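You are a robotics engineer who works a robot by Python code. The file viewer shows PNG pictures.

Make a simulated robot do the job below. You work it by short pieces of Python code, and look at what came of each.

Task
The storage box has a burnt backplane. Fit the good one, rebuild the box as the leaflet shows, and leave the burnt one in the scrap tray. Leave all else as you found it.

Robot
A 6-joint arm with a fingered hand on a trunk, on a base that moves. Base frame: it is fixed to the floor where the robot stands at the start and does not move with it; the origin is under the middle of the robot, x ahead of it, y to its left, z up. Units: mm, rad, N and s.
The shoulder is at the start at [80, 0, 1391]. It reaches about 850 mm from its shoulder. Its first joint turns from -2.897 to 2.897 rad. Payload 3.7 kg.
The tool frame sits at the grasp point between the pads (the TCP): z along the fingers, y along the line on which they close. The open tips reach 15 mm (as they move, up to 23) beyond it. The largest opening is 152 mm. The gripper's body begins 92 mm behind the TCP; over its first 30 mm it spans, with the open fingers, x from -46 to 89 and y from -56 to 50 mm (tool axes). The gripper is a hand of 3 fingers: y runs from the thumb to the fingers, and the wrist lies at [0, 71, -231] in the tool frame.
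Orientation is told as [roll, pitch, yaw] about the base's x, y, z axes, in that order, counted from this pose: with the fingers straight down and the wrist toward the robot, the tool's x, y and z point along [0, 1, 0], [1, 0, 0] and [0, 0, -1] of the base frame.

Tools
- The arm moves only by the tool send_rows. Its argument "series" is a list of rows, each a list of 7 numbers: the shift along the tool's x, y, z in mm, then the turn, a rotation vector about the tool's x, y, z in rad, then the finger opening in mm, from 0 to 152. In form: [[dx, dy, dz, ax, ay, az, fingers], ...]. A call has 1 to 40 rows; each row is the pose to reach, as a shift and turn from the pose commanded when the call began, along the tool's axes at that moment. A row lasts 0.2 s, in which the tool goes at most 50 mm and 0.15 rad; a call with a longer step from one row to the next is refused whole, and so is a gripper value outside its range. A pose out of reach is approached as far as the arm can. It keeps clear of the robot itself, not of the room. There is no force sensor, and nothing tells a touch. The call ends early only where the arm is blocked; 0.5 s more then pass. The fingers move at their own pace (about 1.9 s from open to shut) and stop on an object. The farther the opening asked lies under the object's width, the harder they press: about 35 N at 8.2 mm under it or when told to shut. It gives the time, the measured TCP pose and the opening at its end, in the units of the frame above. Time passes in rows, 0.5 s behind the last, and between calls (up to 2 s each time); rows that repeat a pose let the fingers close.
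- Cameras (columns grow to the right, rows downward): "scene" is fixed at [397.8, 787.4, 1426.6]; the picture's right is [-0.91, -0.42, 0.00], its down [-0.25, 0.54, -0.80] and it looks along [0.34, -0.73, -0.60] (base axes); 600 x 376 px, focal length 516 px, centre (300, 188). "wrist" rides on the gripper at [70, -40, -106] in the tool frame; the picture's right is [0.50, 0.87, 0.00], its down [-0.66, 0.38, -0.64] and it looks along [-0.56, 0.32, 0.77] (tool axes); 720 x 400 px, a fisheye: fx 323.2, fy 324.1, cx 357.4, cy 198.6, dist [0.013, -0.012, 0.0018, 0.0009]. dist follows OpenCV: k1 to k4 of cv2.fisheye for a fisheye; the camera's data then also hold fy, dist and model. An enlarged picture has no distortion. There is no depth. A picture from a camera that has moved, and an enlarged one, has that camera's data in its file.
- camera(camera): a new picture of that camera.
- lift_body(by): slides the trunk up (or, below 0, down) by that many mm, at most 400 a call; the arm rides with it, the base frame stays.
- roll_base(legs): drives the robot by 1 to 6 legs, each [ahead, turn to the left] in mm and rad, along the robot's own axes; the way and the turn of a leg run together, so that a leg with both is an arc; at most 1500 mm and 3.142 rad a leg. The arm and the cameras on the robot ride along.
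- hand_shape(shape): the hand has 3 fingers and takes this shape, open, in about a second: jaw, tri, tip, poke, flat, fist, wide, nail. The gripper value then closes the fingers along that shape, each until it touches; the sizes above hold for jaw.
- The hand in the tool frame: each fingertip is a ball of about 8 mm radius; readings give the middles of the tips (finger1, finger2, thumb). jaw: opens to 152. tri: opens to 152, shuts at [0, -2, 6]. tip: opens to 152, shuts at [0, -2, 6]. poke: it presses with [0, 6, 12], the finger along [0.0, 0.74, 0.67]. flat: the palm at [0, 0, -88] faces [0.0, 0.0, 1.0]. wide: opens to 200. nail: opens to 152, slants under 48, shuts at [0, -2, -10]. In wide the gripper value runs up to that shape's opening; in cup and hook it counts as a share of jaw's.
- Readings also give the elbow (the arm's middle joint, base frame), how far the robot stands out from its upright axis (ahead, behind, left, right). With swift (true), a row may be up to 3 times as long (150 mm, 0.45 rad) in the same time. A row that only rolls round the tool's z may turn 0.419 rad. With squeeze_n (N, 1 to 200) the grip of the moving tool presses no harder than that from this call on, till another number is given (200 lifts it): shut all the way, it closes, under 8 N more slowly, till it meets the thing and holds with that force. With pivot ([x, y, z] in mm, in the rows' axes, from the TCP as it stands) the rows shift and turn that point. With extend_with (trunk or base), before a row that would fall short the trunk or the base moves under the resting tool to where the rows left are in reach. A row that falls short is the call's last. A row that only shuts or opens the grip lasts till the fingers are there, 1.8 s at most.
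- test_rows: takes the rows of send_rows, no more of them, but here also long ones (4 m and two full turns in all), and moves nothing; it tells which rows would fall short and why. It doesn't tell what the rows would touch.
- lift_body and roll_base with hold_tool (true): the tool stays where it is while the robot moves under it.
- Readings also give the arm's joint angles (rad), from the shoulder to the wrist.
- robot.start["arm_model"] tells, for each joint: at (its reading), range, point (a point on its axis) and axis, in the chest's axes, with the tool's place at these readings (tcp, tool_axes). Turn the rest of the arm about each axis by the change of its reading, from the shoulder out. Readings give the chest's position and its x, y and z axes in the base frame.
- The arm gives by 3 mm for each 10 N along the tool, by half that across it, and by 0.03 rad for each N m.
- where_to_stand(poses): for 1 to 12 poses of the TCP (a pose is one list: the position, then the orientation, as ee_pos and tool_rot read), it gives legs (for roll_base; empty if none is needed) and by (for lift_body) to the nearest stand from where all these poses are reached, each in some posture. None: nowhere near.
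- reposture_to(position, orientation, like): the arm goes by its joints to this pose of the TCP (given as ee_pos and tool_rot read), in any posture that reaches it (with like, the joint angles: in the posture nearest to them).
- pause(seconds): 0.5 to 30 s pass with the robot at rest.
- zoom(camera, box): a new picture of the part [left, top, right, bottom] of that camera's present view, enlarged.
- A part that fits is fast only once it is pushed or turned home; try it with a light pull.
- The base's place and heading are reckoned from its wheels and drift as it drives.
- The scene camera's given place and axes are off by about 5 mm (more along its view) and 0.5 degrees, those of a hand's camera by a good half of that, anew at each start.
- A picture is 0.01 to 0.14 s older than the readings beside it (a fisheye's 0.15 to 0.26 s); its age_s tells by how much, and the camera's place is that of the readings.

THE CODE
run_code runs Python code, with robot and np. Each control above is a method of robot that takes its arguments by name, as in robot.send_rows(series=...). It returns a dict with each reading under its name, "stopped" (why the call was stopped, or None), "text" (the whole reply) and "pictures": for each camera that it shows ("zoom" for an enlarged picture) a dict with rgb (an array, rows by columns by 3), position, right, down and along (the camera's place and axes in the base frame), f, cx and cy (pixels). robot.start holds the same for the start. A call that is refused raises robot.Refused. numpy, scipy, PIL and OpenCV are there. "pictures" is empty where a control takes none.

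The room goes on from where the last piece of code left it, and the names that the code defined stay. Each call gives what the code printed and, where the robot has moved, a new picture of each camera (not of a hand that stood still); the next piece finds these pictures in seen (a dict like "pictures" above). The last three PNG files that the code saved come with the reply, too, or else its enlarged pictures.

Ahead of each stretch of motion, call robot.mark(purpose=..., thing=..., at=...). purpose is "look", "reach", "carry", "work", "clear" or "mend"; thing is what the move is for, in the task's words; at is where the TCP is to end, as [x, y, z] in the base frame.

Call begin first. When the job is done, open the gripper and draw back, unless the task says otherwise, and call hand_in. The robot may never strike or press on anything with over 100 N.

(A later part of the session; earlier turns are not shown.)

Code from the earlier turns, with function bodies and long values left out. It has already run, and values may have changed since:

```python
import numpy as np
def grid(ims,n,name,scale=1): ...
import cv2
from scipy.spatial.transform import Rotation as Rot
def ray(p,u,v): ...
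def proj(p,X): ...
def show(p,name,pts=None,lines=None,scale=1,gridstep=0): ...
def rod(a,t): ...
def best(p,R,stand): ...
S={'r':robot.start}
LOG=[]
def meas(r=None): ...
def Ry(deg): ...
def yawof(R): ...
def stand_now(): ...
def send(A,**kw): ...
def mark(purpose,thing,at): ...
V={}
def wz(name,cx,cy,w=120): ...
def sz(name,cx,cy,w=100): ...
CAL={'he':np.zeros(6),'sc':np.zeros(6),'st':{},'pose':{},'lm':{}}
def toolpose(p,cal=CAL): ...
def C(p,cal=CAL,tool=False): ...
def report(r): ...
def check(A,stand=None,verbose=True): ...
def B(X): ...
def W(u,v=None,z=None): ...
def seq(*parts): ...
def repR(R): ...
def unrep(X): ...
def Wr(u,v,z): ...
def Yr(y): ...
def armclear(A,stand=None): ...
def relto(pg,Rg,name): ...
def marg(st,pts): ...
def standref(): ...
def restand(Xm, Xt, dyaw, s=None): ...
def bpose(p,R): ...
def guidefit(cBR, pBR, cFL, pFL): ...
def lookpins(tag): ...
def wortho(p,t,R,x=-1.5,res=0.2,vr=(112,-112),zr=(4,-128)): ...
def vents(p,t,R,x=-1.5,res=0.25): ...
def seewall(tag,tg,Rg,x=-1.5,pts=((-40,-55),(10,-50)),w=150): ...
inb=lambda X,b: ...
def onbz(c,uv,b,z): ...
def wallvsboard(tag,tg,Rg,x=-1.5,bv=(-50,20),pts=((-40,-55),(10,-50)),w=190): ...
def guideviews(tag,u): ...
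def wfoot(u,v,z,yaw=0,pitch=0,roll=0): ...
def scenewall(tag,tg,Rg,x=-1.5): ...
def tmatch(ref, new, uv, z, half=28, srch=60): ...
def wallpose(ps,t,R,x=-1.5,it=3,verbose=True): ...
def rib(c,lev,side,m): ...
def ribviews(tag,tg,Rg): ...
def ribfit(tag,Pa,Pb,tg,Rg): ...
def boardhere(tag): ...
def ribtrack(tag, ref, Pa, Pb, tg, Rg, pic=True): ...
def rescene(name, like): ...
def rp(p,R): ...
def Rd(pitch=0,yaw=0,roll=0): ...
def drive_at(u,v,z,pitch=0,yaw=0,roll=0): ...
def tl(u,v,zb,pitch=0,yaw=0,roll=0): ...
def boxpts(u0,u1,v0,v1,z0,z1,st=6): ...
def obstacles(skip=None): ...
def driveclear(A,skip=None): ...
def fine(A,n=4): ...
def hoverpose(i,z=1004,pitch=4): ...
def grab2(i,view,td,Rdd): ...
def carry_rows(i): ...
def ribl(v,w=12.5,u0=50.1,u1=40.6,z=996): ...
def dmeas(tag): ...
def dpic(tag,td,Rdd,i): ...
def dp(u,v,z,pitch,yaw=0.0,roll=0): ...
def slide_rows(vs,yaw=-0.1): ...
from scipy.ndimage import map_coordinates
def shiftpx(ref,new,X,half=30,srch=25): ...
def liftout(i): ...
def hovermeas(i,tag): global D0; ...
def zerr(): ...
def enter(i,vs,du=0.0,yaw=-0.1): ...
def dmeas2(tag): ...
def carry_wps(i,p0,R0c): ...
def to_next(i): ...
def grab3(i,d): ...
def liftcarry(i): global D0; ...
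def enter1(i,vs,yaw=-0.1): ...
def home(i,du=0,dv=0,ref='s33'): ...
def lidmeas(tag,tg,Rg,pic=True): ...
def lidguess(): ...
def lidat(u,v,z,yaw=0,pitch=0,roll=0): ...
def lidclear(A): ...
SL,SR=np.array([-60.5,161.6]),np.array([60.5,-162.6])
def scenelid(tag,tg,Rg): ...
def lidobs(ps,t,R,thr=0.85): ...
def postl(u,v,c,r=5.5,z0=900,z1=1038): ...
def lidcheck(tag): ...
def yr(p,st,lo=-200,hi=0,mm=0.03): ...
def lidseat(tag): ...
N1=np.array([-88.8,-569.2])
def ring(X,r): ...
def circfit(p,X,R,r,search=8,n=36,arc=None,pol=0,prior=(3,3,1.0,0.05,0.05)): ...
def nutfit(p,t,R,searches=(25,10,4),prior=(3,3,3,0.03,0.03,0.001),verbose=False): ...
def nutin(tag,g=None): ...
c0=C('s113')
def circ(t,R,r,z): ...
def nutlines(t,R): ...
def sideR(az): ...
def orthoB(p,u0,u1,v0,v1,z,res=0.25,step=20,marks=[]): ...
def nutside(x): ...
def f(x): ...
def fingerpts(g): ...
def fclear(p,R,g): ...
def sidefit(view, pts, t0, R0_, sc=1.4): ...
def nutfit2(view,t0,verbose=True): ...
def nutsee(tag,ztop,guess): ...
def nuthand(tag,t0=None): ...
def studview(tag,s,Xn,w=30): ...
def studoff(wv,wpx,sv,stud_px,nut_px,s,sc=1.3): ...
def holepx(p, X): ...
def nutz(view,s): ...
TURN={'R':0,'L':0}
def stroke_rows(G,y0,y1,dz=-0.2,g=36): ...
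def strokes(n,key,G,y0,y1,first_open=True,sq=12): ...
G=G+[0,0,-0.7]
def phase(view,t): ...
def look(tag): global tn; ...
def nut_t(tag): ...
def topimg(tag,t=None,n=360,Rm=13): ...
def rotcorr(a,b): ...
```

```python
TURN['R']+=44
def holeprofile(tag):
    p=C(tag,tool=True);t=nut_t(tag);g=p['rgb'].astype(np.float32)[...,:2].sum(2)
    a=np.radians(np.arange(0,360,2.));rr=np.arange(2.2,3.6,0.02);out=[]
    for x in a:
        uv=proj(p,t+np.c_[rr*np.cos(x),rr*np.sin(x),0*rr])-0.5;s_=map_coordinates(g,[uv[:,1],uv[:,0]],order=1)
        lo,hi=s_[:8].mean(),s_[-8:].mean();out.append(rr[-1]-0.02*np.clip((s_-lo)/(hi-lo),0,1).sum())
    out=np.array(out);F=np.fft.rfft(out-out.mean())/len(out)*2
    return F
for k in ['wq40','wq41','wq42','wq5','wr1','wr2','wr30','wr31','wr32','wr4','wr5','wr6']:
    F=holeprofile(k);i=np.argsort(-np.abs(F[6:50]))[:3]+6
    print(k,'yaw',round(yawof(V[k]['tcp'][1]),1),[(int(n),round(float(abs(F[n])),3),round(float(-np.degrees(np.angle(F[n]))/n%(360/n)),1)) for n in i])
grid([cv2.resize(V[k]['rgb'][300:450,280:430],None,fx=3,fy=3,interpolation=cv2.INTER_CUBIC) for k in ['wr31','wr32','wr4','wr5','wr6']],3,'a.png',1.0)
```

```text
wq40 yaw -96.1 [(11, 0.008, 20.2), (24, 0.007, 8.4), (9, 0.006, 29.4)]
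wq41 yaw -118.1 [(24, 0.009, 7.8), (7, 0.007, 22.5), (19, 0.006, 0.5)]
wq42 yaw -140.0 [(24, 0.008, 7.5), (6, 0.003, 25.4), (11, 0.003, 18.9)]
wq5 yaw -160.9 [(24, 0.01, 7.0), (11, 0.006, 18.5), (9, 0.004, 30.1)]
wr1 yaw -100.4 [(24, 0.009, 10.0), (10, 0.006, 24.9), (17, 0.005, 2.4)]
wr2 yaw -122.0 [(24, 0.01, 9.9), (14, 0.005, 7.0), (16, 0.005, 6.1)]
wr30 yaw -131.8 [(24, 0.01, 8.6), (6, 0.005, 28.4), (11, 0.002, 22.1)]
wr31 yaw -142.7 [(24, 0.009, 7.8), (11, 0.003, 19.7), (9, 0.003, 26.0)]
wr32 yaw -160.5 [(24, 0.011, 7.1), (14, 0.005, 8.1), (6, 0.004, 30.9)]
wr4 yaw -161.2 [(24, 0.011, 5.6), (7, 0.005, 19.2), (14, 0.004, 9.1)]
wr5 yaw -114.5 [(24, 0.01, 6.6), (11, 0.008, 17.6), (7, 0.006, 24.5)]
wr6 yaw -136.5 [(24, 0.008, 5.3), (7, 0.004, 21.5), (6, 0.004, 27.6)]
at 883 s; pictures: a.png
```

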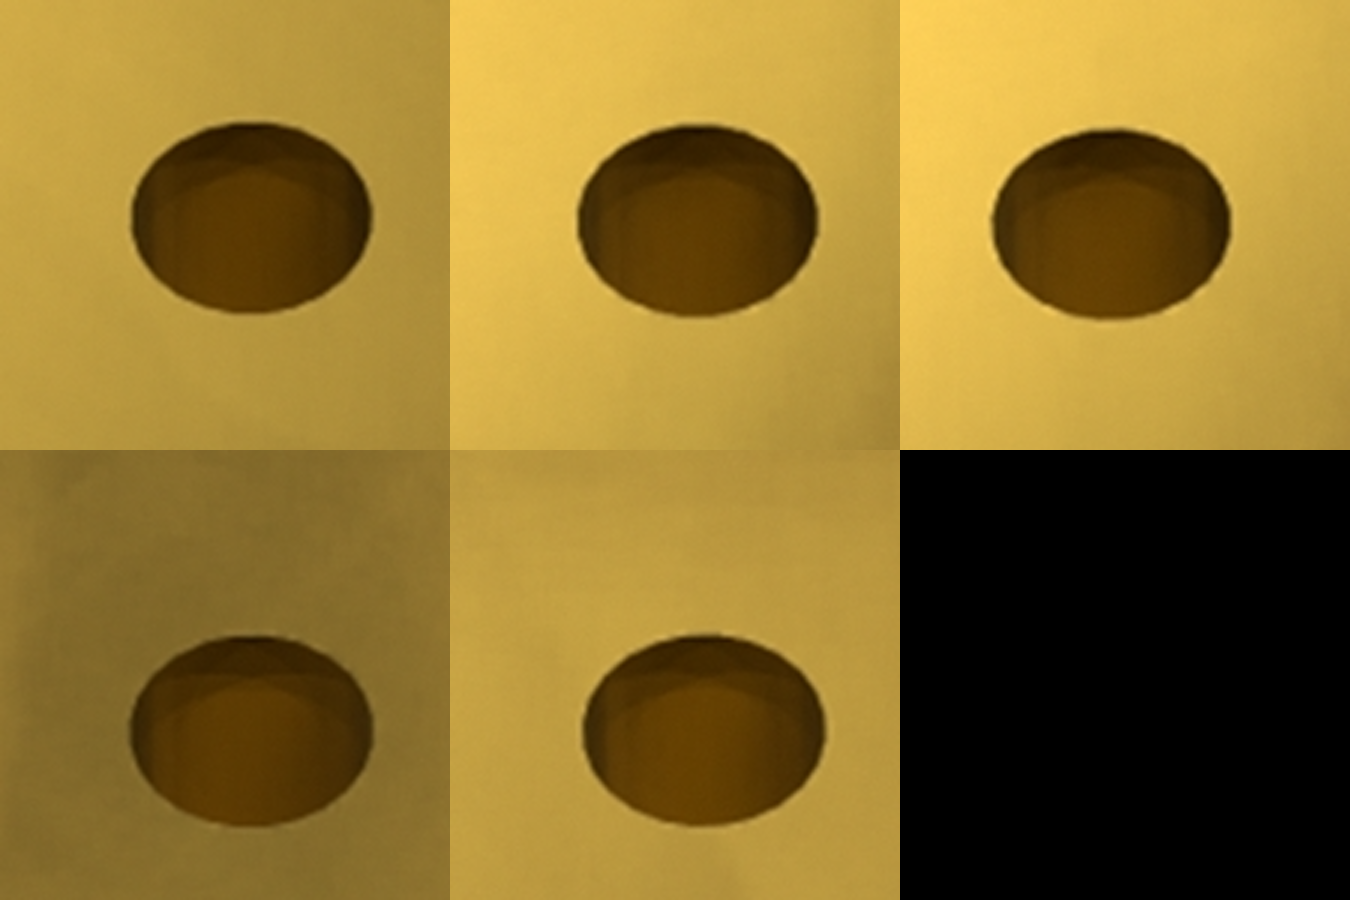

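```python
r=send(seq(('m',[(G+[0,0,4],Yr(-137.5),10)],dict(v=4)),('m',[(G+[0,0,4.02],Yr(-137.5),10)])),squeeze_n=28)
ph=look('wr7');print(nutz('swr7',SR))
Hn=Wr(*N1,915.)
A=seq(('g',36),('m',[(G+[0,0,38],Yr(-140),36),(Wr(30,-300,1085),Yr(-148),36),(Wr(-88.8,-569.2,985),Yr(-163),36),(Hn,Yr(-165),36)],dict(v=45,blend=1.0)))
print(check(A),len(A))
```

```text
t 883.6  pos [ 691.6 -124.9 1058.2] yaw -136.2 err [-1.7 -0.8 -2.1] [0.2 0.3 0.6] gap 23.2 trunk 1475.1
nut in tool [-0.29  0.46  0.97] tilt [0.1 0.3 0. ] (0.38, 54, 60) tips [[15.1, 9.5, 4.8], [-14.7, 9.1, 5.5], [0.5, -17.0, 4.4]]
   phase [(np.float64(6.0), np.float64(28.9)), (np.float64(8.3), np.float64(3.8))] yaw -136.2
1056.3843640060024
rows 16 min margin 0.36 at 6 max joint step 0.12
True 16
at 884 s; pictures: scene, wrist, a.png
```

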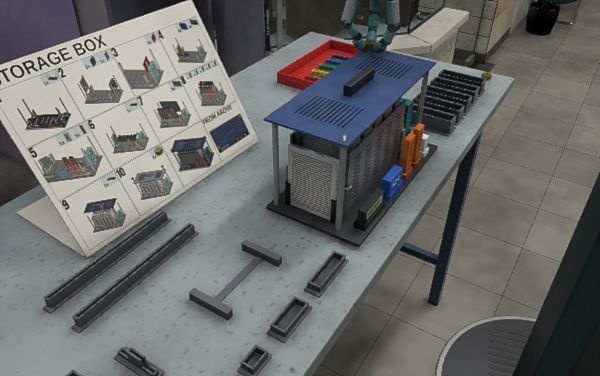

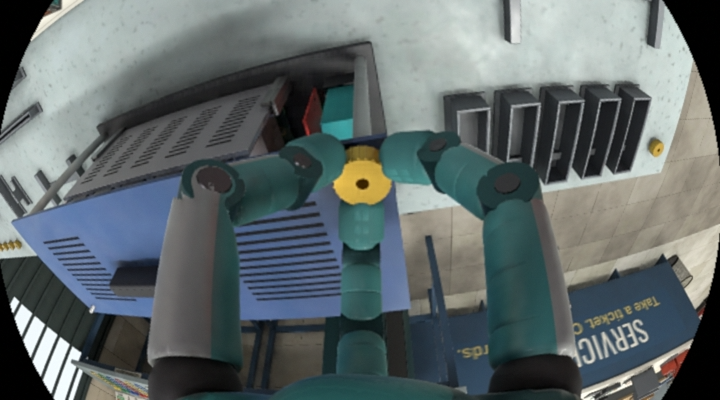

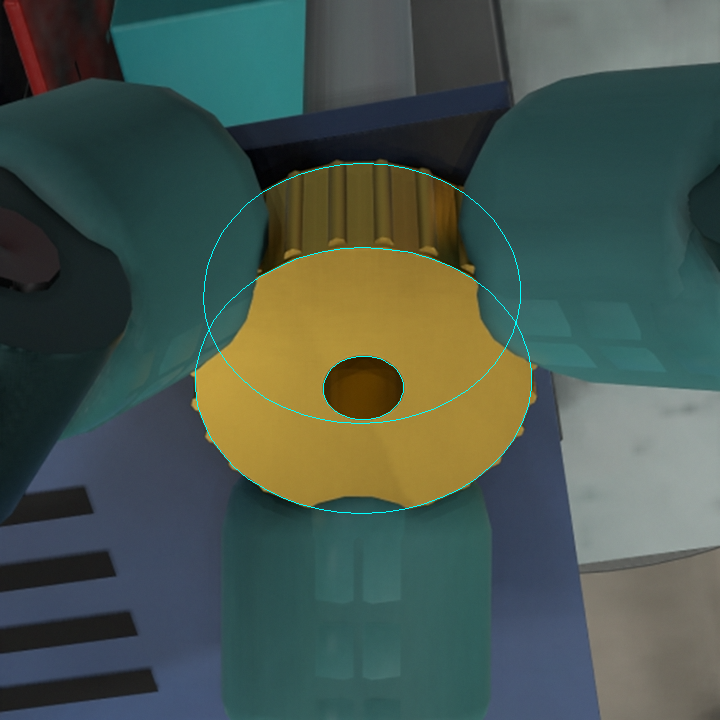

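```python
print(armclear(A))
mark('clear','right thumb nut',G+[0,0,38])
A=seq(('g',36),('m',[(G+[0,0,38],Yr(-140),36),(Wr(30,-300,1085),Yr(-148),36),(Wr(-88.8,-569.2,985),Yr(-163),36),(Wr(*N1,905.),Yr(-165),36)],dict(v=45,blend=1.0)),('m',[(Wr(*N1,904.9),Yr(-165),36)]))
r=send(A[:3])
mark('reach','left thumb nut',Wr(*N1,875))
r=send(A[3:])
t,tp=nutsee('wn1',874.6,W(*N1,874.6))
```

```text
(200, 15, (-50, -480, 1019), [-325.0, -399.0, 1180.0])
t 886.1  pos [ 683.1 -152.1 1090.4] yaw -140.3 err [-2.1 -3.8  1.8] [0.1 0.  0.1] gap 35.8 trunk 1474.5
t 889.1  pos [ 501.5 -519.9  903.7] yaw -164.0 err [-1.9 -3.5 -1.2] [-0.1 -0.   0.2] gap 35.9 trunk 1474.5
nut [ -87.2 -569.4  874.6] tcp [ -90.7 -572.4  903.9] nut in tool [-1.5 -4.3 29.3] (0.33, 24, 24)
at 889 s; pictures: scene, wrist, a.png
```

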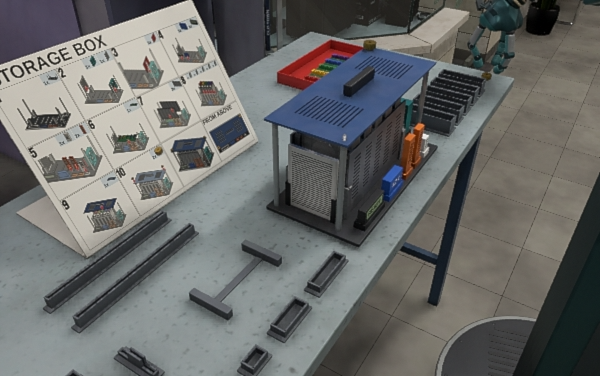

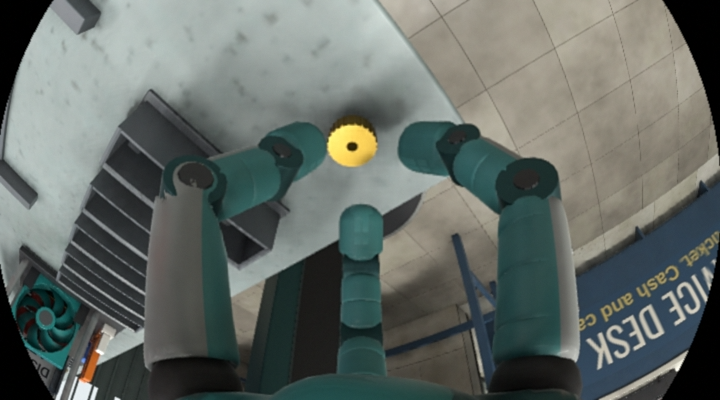

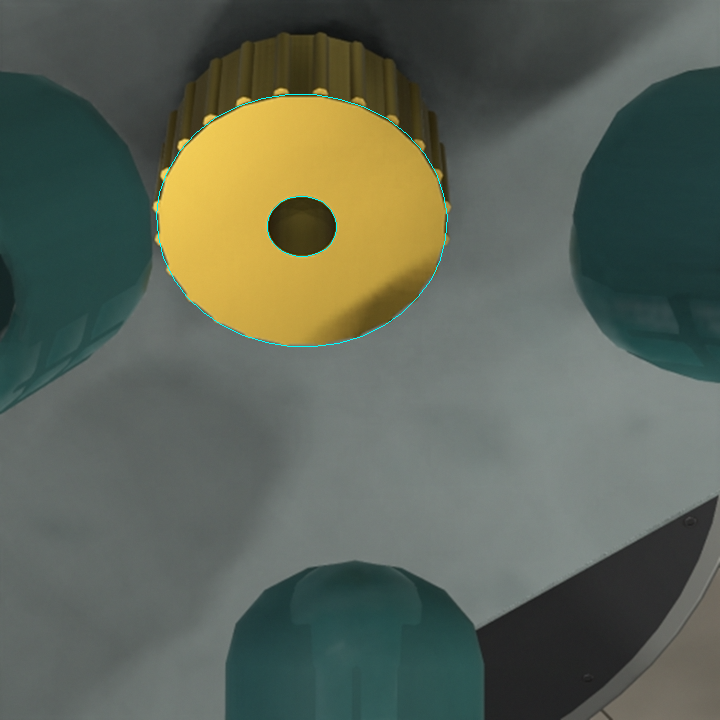

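```python
th=nuthand('wn1b',np.array([-1.5,-4.3,29.3]))
tp,Rp=toolpose(V['wn1b']);Xn=tp+Rp@th;print(B(Xn))
Pg,_=relto(np.r_[t[:2],875.6],Ry(-165),'wn1')
print(Pg,S['cmd'][0])
r=send(seq(('m',[(Pg+[0,0,14],None,36),(Pg+[0,0,0.1],None,36)],dict(v=12,blend=0.4)),('m',[(Pg,None,36)])))
t2,tp2=nutsee('wn2',874.6,t);th=nuthand('wn2b',np.array([0,0,1.]))
```

```text
nut in tool [-2.73 -3.62 31.54] tilt [0.3 0.  0. ] (0.32, 54, 60) tips [[22.8, 13.5, 5.6], [-21.7, 13.8, 6.6], [0.3, -26.2, 6.1]]
[ -88.26 -568.54  872.32]
[ 507.1  -513.83  876.64] [ 503.37 -516.43  904.9 ]
t 890.2  pos [ 505.6 -515.3  877.4] yaw -164.0 err [-1.5 -1.5  0.8] [-0.2 -0.1  0.2] gap 35.9 trunk 1474.5
nut [ -87.2 -569.2  874.6] tcp [ -86.9 -567.7  877. ] nut in tool [1.3 0.8 2.4] (0.48, 24, 24)
nut in tool [-0.37  1.92  5.14] tilt [ 0.1 -0.2  0. ] (0.4, 55, 59) tips [[22.8, 13.5, 5.6], [-21.7, 13.8, 6.6], [0.3, -26.2, 6.1]]
at 890 s; pictures: scene, wrist, a.png
```

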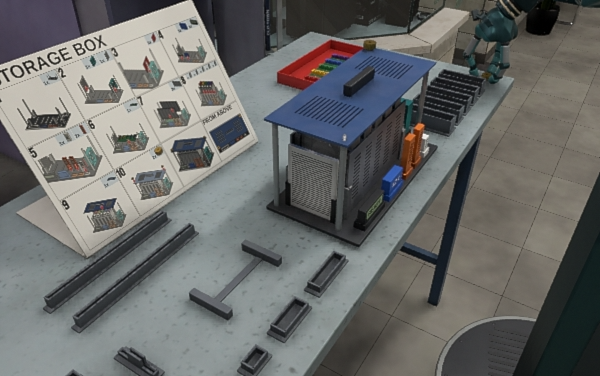

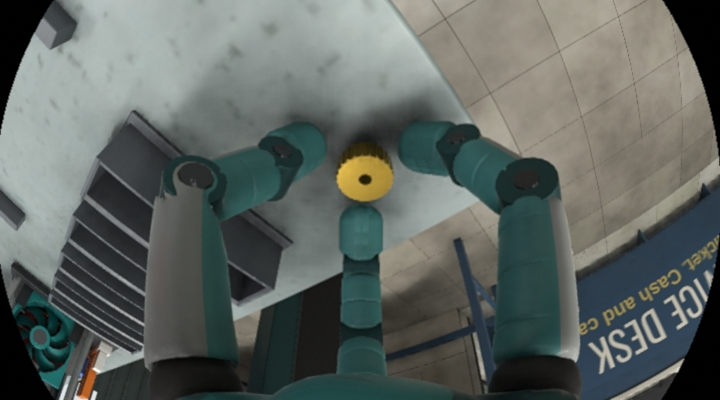

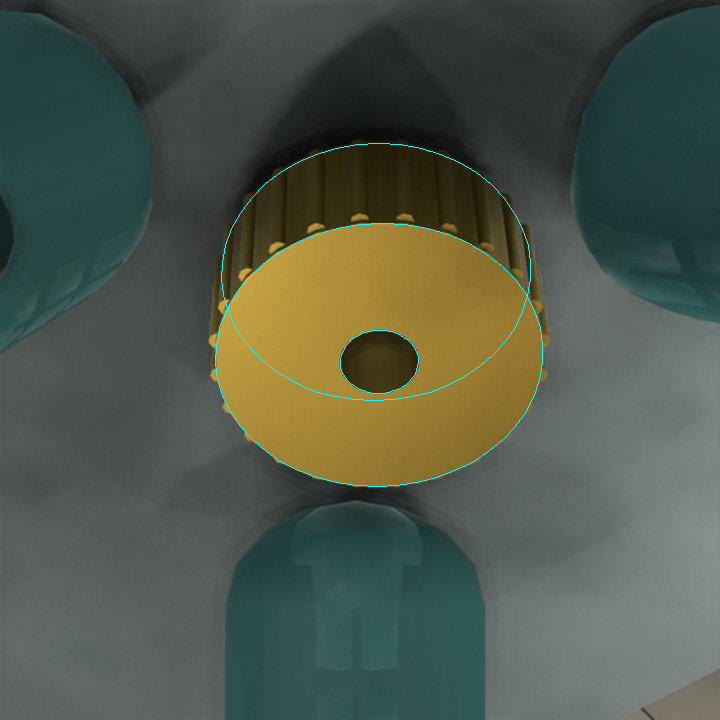

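```python
Pg2=S['cmd'][0]+meas()[1]@np.array([0.9,0.7,0])+[0,0,-2.3]
r=send(seq(('m',[(Pg2,None,36)]),('g',10),('g',10),('g',10)),squeeze_n=10)
th=nuthand('wn3',np.array([0,0,1.]));sz('sn3',*proj(c0,W(*N1,872)),30);grid([V['sn3']['rgb']],1,'b.png',1.3)
```

```text
t 891.5  pos [ 504.1 -516.7  875.6] yaw -164.0 err [-2.6 -1.8  1.3] [-0.3 -0.1  0.3] gap 20.6 trunk 1474.9
nut in tool [-0.82  1.59  0.8 ] tilt [ 0.4 -0.6 -0. ] (0.43, 56, 59) tips [[15.8, 8.6, 5.8], [-16.3, 9.0, 5.9], [0.1, -16.6, 6.6]]
at 891 s; pictures: scene, wrist, a.png, b.png
```

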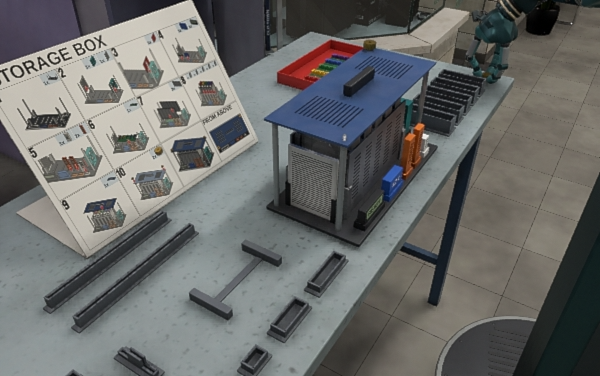

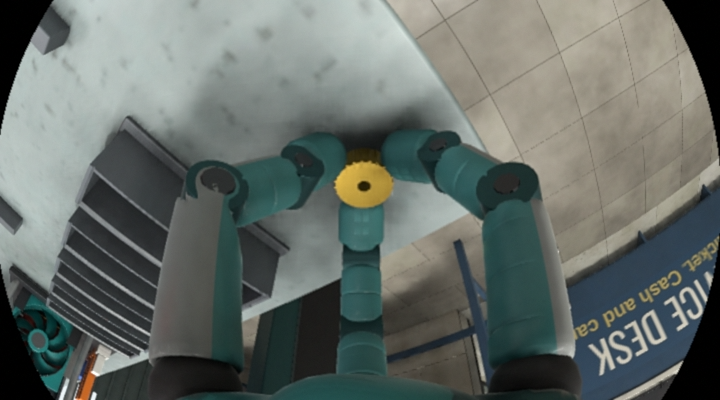

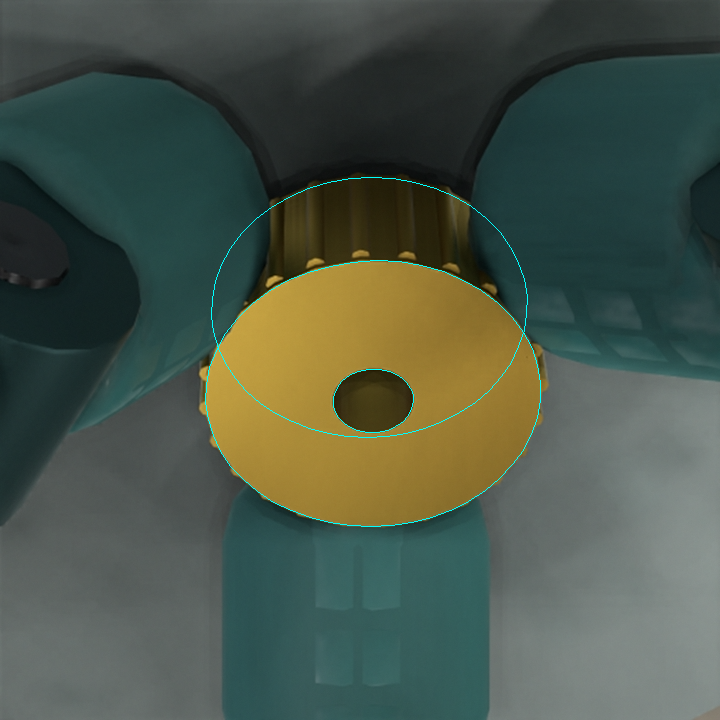

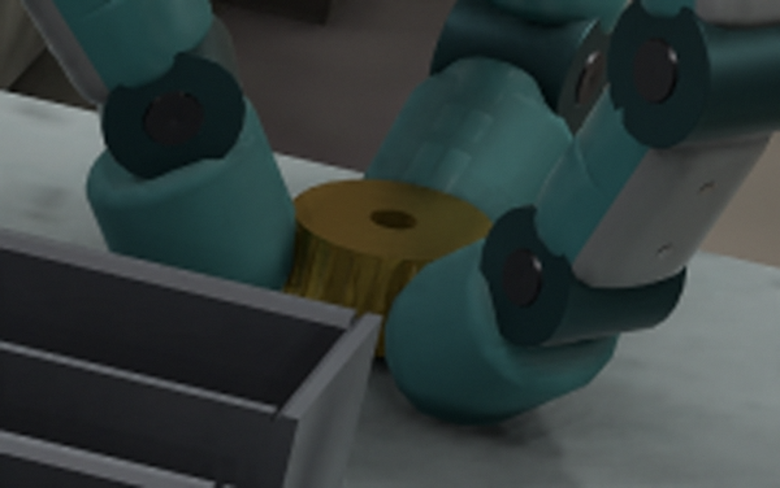

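```python
mark('carry','left thumb nut',Wr(*SL,1060))
r=send(seq(('m',[(Pg2+[0,0,13],None,10)],dict(v=6)),('m',[(Pg2+[0,0,13.1],None,10)])),squeeze_n=10)
th=nuthand('wn4',th)
grid([V[k]['rgb'] for k in ['wo5','wo6','wn3','wn4']],2,'b.png',0.8)
```

```text
t 892.7  pos [ 505.6 -517.   889.1] yaw -164.0 err [-1.1 -2.1  1.7] [-0.2 -0.1  0.3] gap 21.1 trunk 1475.3
nut in tool [-0.96  1.65  0.77] tilt [ 0.5 -0.6 -0. ] (0.43, 55, 58) tips [[15.8, 8.6, 5.8], [-16.3, 9.0, 5.9], [0.1, -16.6, 6.6]]
at 893 s; pictures: scene, wrist, a.png, b.png
```

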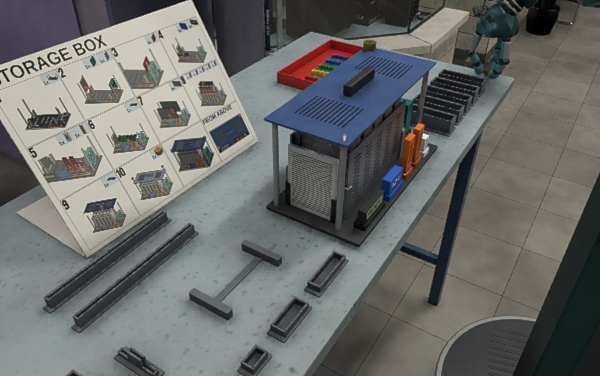

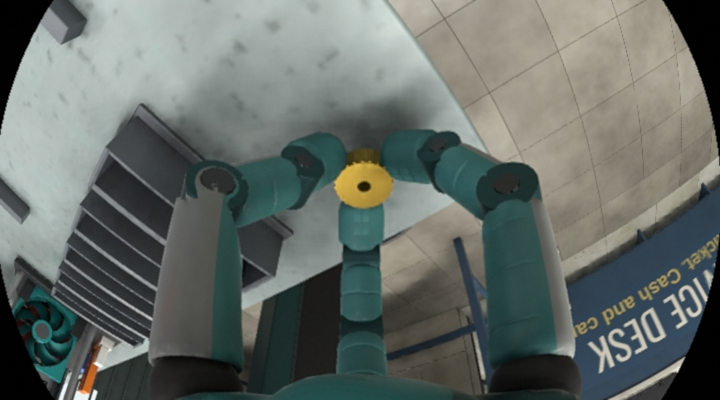

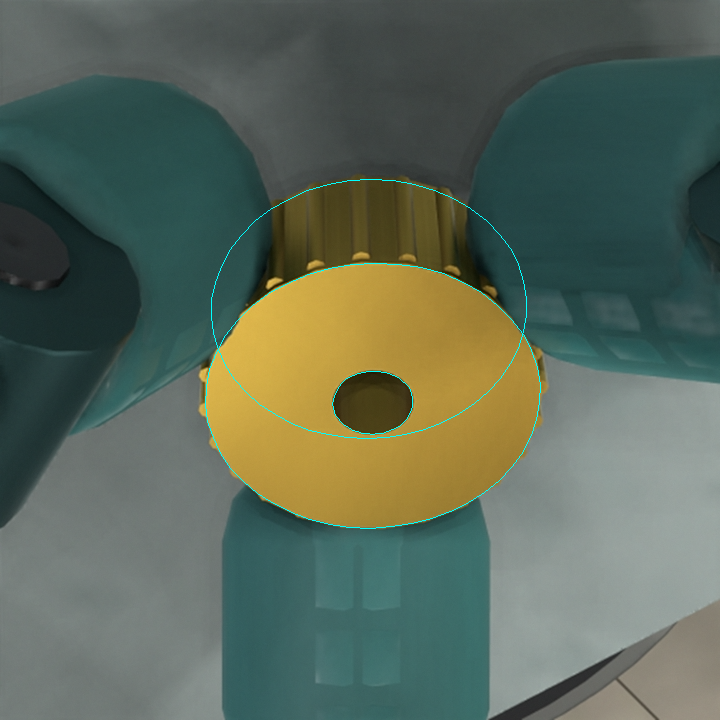

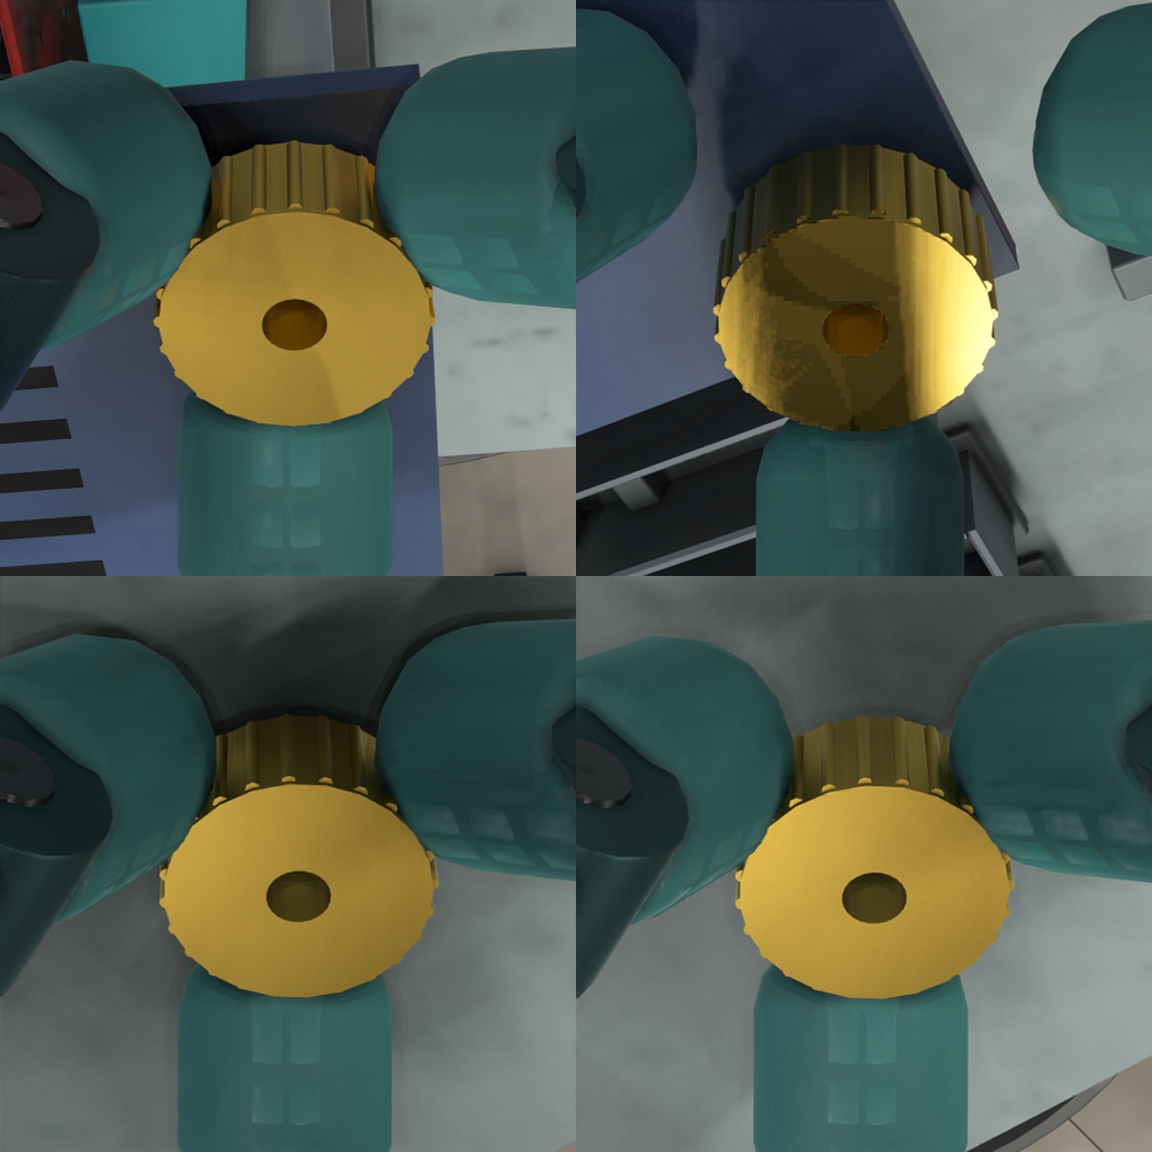

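```python
st=stand_now();print(st)
def yrange_at(p,st,lo=-190,hi=10,mm=0.03):
    f=[]
    for y in range(lo,hi,2):
        q,m=best(p,Ry(y),st)
        if m>mm and q[3]>0.45: f.append(y)
    runs=np.split(f,np.where(np.diff(f)>2)[0]+1)
    return [(int(r[0]),int(r[-1])) for r in runs if len(r)]
for d in (0,60,100,140,180,220,260):
    for z in (1475,1440):
        s2=(st[0]-d*np.cos(st[2]),st[1]-d*np.sin(st[2]),st[2],z)
        print(d,z,yrange_at(Wr(*SL,1058),s2),B(unrep([s2[0],s2[1],0])).round())
print(CAL['st'])
```

```text
(151.4, -112.5, np.float64(-1.3898158855170004), 1475.3)
0 1475 [(-190, -146), (-128, -66)] [-478. -201.    0.]
0 1440 [(-190, -148), (-128, -58)] [-478. -201.    0.]
60 1475 [(-190, -152), (-134, -48)] [-495. -144.    0.]
60 1440 [(-190, -154), (-132, -40)] [-495. -144.    0.]
100 1475 [(-190, -156), (-136, -36)] [-506. -105.    0.]
100 1440 [(-190, -158), (-136, -28)] [-506. -105.    0.]
140 1475 [(-190, -160), (-140, -26)] [-517.  -67.    0.]
140 1440 [(-190, -162), (-140, -50)] [-517.  -67.    0.]
180 1475 [(-190, -164), (-144, -48)] [-528.  -28.    0.]
180 1440 [(-190, -166), (-144, -60)] [-528.  -28.    0.]
220 1475 [(-190, -170), (-148, -58)] [-539.   10.    0.]
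220 1440 [(-190, -170), (-148, -68)] [-539.   10.    0.]
260 1475 [(-190, -174), (-152, -64)] [-550.   49.    0.]
260 1440 [(-190, -174), (-152, -74)] [-550.   49.    0.]
{0: array([-3.31, 12.  ,  0.03]), 2: array([-1.86,  1.65, -0.  ]), 3: array([-5.78, -6.46, -0.  ]), 4: array([-4.35, -3.34, -0.01]), 5: array([-6.27, -9.68, -0.01])}
at 893 s; pictures: none, as the robot has not moved
```

```python
d=125;dv=-d*np.array([np.cos(st[2]),np.sin(st[2]),0])
Ppre=Wr(*SL,1097)-dv
A=seq(('m',[(Wr(-87,-569,945),Yr(-163),10),(Wr(-80,-420,1070),Yr(-152),10),(Wr(-65,-250,1100),Yr(-141),10),(Ppre,Yr(-131),10)],dict(v=40,blend=1.2)))
print(check(A),armclear(A),B(unrep(Ppre)))
print([B(unrep(a[0])).round().tolist() for a in A])
```

```text
rows 20 min margin 0.15 at 9 max joint step 0.17
True (192, 0, (-50, -480, 1019), [-322.0, -401.0, 1183.0]) [ -26.16   41.41 1097.  ]
[[-86.0, -568.0, 905.0], [-86.0, -561.0, 935.0], [-86.0, -542.0, 965.0], [-84.0, -514.0, 991.0], [-83.0, -484.0, 1017.0], [-82.0, -453.0, 1042.0], [-80.0, -421.0, 1062.0], [-77.0, -386.0, 1075.0], [-74.0, -347.0, 1083.0], [-70.0, -309.0, 1090.0], [-67.0, -270.0, 1096.0], [-62.0, -231.0, 1099.0], [-57.0, -192.0, 1099.0], [-52.0, -153.0, 1099.0], [-47.0, -114.0, 1099.0], [-42.0, -75.0, 1098.0], [-37.0, -37.0, 1098.0], [-31.0, 2.0, 1097.0], [-28.0, 30.0, 1097.0], [-26.0, 41.0, 1097.0]]
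at 893 s; pictures: none, as the robot has not moved
```

```python
r=send(A,squeeze_n=10)
th=nuthand('wn5',th)
```

```text
t 897.3  pos [ 623.3   83.3 1096.5] yaw -130.2 err [-1.7 -1.9 -0.5] [0.2 0.  0. ] gap 20.7 trunk 1475.3
nut in tool [-0.81  1.56  0.86] tilt [ 0.3 -1.  -0. ] (0.37, 53, 57) tips [[15.8, 8.6, 5.8], [-16.3, 9.0, 5.9], [0.1, -16.6, 6.6]]
at 897 s; pictures: scene, wrist, a.png
```

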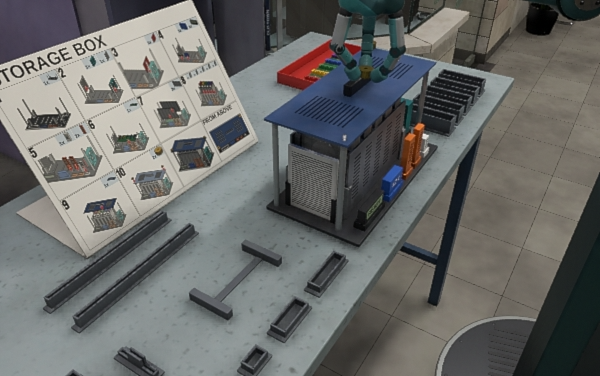

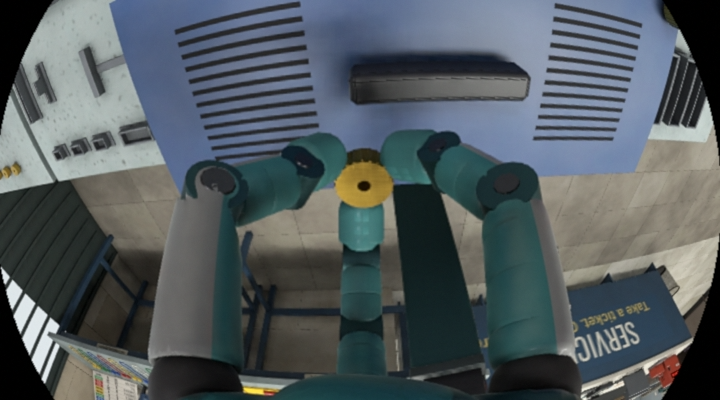

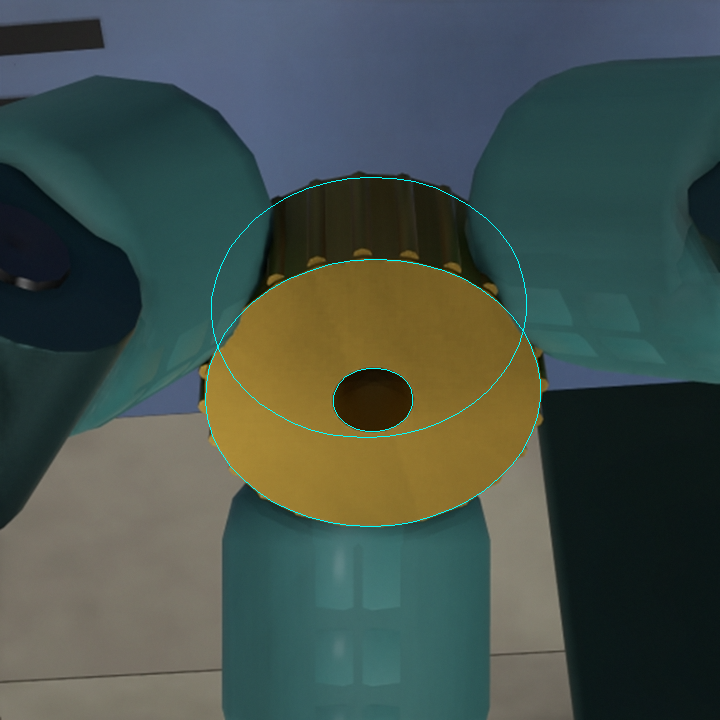

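```python
b0=np.array(S['r']['robot x, y, heading'],float);p0,Rm0=meas();pc,Rc=S['cmd']
r=robot.roll_base(legs=[[-125,0]])
b1=np.array(r['robot x, y, heading'],float);Rz=rod([0,0,1],b1[2]-b0[2])
S['cmd']=(Rz@(pc-np.r_[b0[:2],0])+np.r_[b1[:2],0],Rz@Rc)
CAL['st'][6]=CAL['st'][5].copy();S['stand']=6
report(r);print(b0,b1)
th=nuthand('wn6',th);tp,Rp=toolpose(V['wn6']);Xn=tp+Rp@th;print('nut',B(Xn))
p=C('wn6');show(p,'a.png',lines=[ring(Xn,12),ring(W(*SL,1050),2.5),ring(W(*SL,1042.3),2.5)])
studview('sn6',SL,Xn,40)
```

```text
t 899.2  pos [ 599.4  207.6 1097.6] yaw -130.2 err [-0.8  3.6  0.6] [ 0.1 -0.1 -0. ] gap 20.7 trunk 1474.9
[ 152.9  -109.9    -1.39] [128.5    8.    -1.39]
nut in tool [-0.57  1.29  0.67] tilt [-0.3 -1.4  0. ] (0.46, 52, 57) tips [[15.8, 8.6, 5.8], [-16.3, 9.0, 5.9], [0.1, -16.6, 6.6]]
nut [ -64.85  160.39 1096.48]
at 899 s; pictures: scene, wrist, a.png, b.png
```

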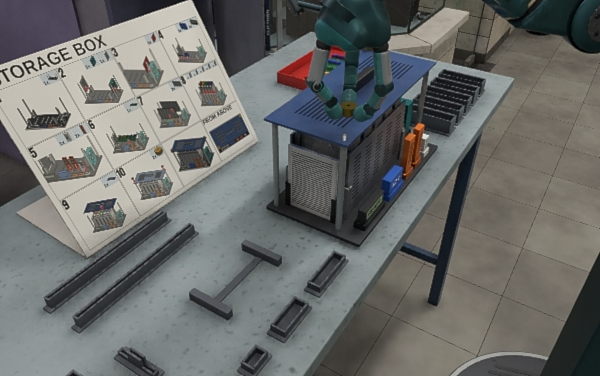

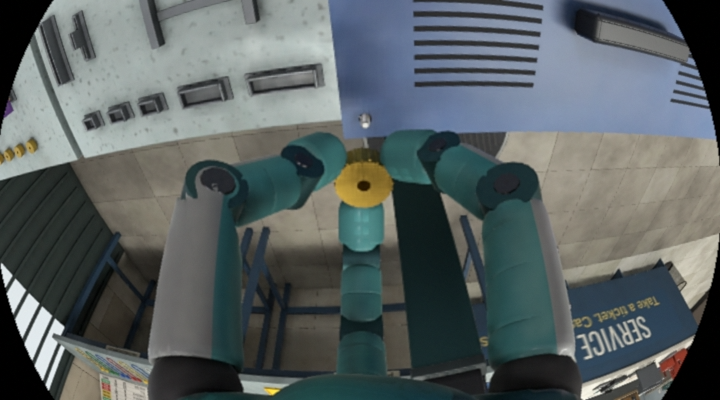

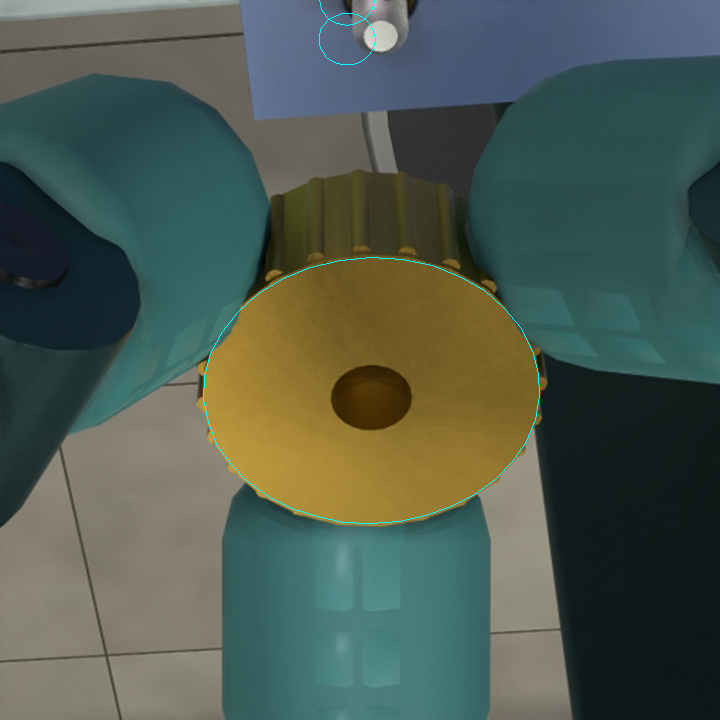

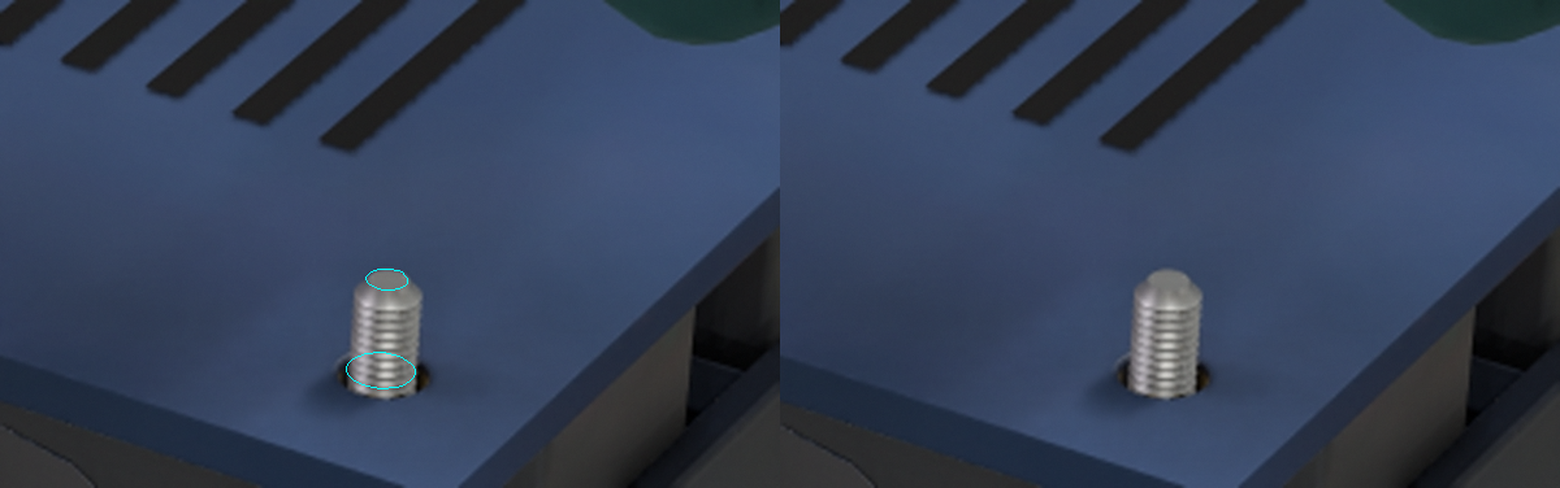

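```python
p=C('wn6');o,dd=ray(p,381,36);Xs=o+dd*(1050-o[2])/dd[2];print('stud seen',B(Xs))
restand(Xs,W(*SL,1050),0.0)
for k in ['wn6','sn6']: V[k].pop('_tp',None)
tp,Rp=toolpose(V['wn6']);Xn=tp+Rp@th;print('nut',B(Xn),'tcp',B(tp))
Pc=S['cmd'][0]+repR(np.eye(3))@(W(*SL,1073)-Xn)
Rc=Yr(-131);print(Pc,yawof(Rc),yawof(S['cmd'][1]))
r=send(seq(('m',[(Pc+[0,0,8],Rc,10),(Pc+[0,0,0.05],Rc,10)],dict(v=10,blend=0.4)),('m',[(Pc,Rc,10)])),squeeze_n=10)
th=nuthand('wn7',th);tp,Rp=toolpose(V['wn7']);Xn=tp+Rp@th;print('nut',B(Xn))
wz('wn7z',362,150,90);show(C('wn7z'),'a.png',lines=[ring(Xn,12),ring(W(*SL,1050),1.5),ring(W(*SL,1042.3),2.5)])
studview('sn7',SL,Xn,34)
```

```text
stud seen [ -60.4   158.59 1050.  ]
nut [ -64.95  163.4  1096.48] tcp [ -63.75  164.13 1097.15]
[ 604.5   201.82 1073.52] -130.2756058424345 -130.16101428340832
t 900.7  pos [ 603.7  207.2 1075. ] yaw -130.2 err [-0.8  5.4  1.5] [ 0.1 -0.1  0.1] gap 20.6 trunk 1474.9
nut in tool [-0.77  1.23  0.57] tilt [-0.2 -0.2  0. ] (0.42, 54, 58) tips [[15.0, 8.8, 6.1], [-16.3, 9.0, 5.9], [0.1, -16.6, 6.6]]
nut [ -60.94  163.13 1074.07]
at 901 s; pictures: scene, wrist, a.png, b.png
```

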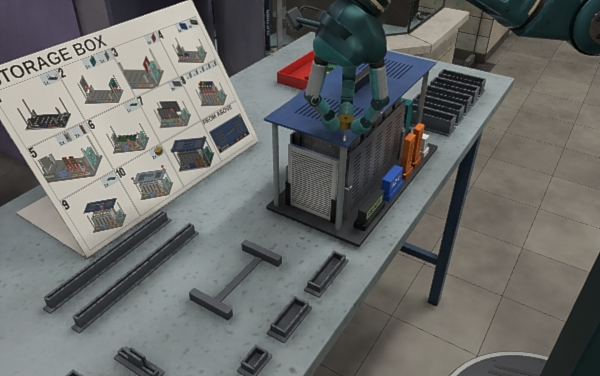

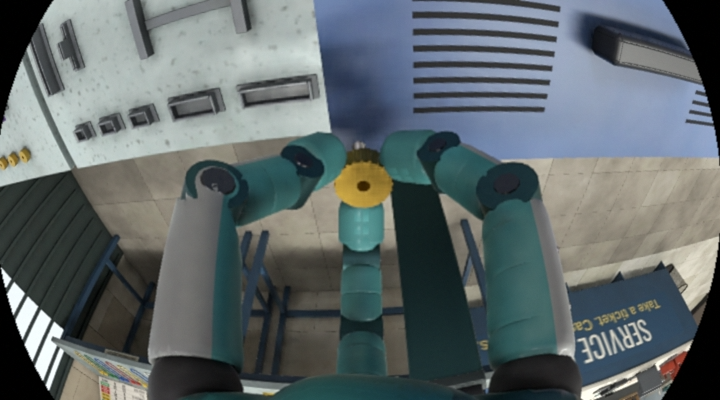

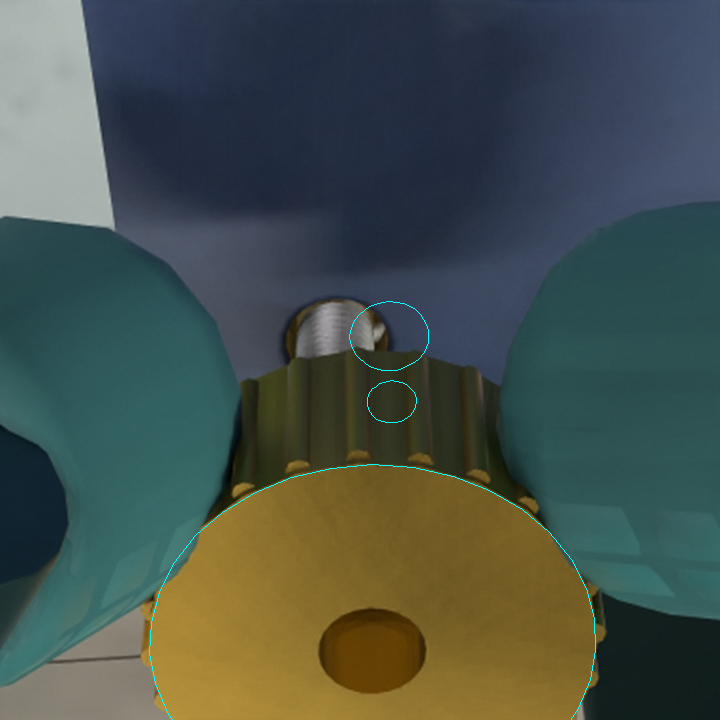

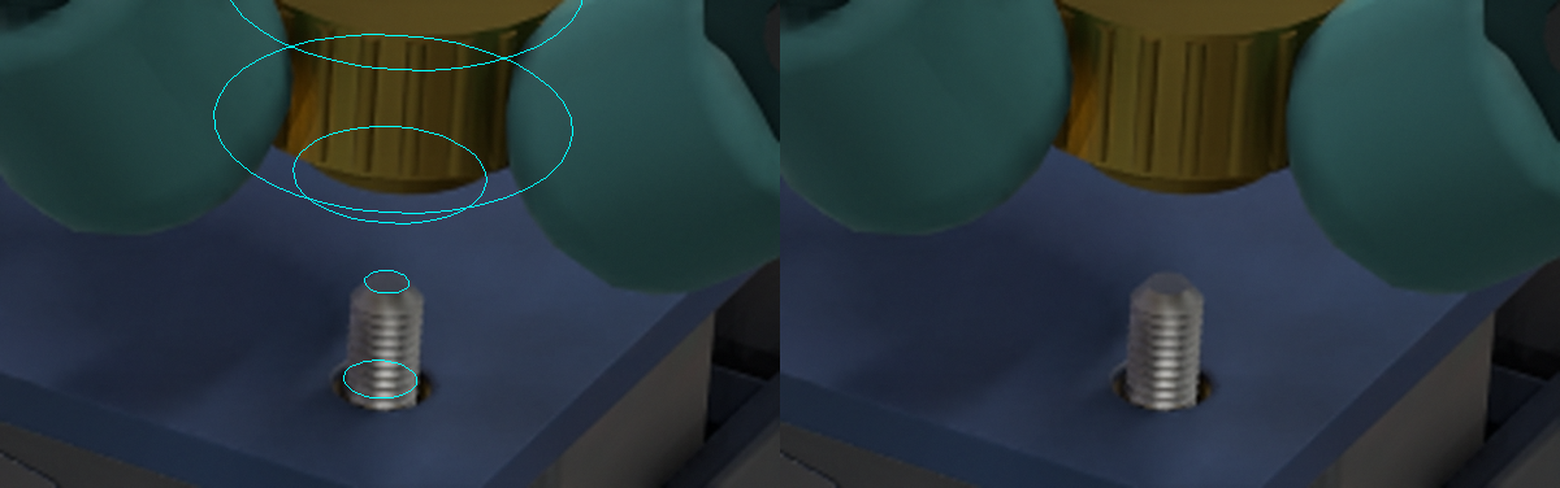

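```python
sz('sn7b',*proj(c0,W(*SL,1060)),44);c=C('sn7b');print(c['rgb'].shape)
grid([c['rgb']],1,'b.png',2.0)
wz('wn7y',360,150,40);grid([V['wn7y']['rgb']],1,'a.png',1.0);print(V['wn7y']['rgb'].shape)
```

```text
(376, 600, 3)
(720, 720, 3)
at 901 s; pictures: b.png, a.png
```

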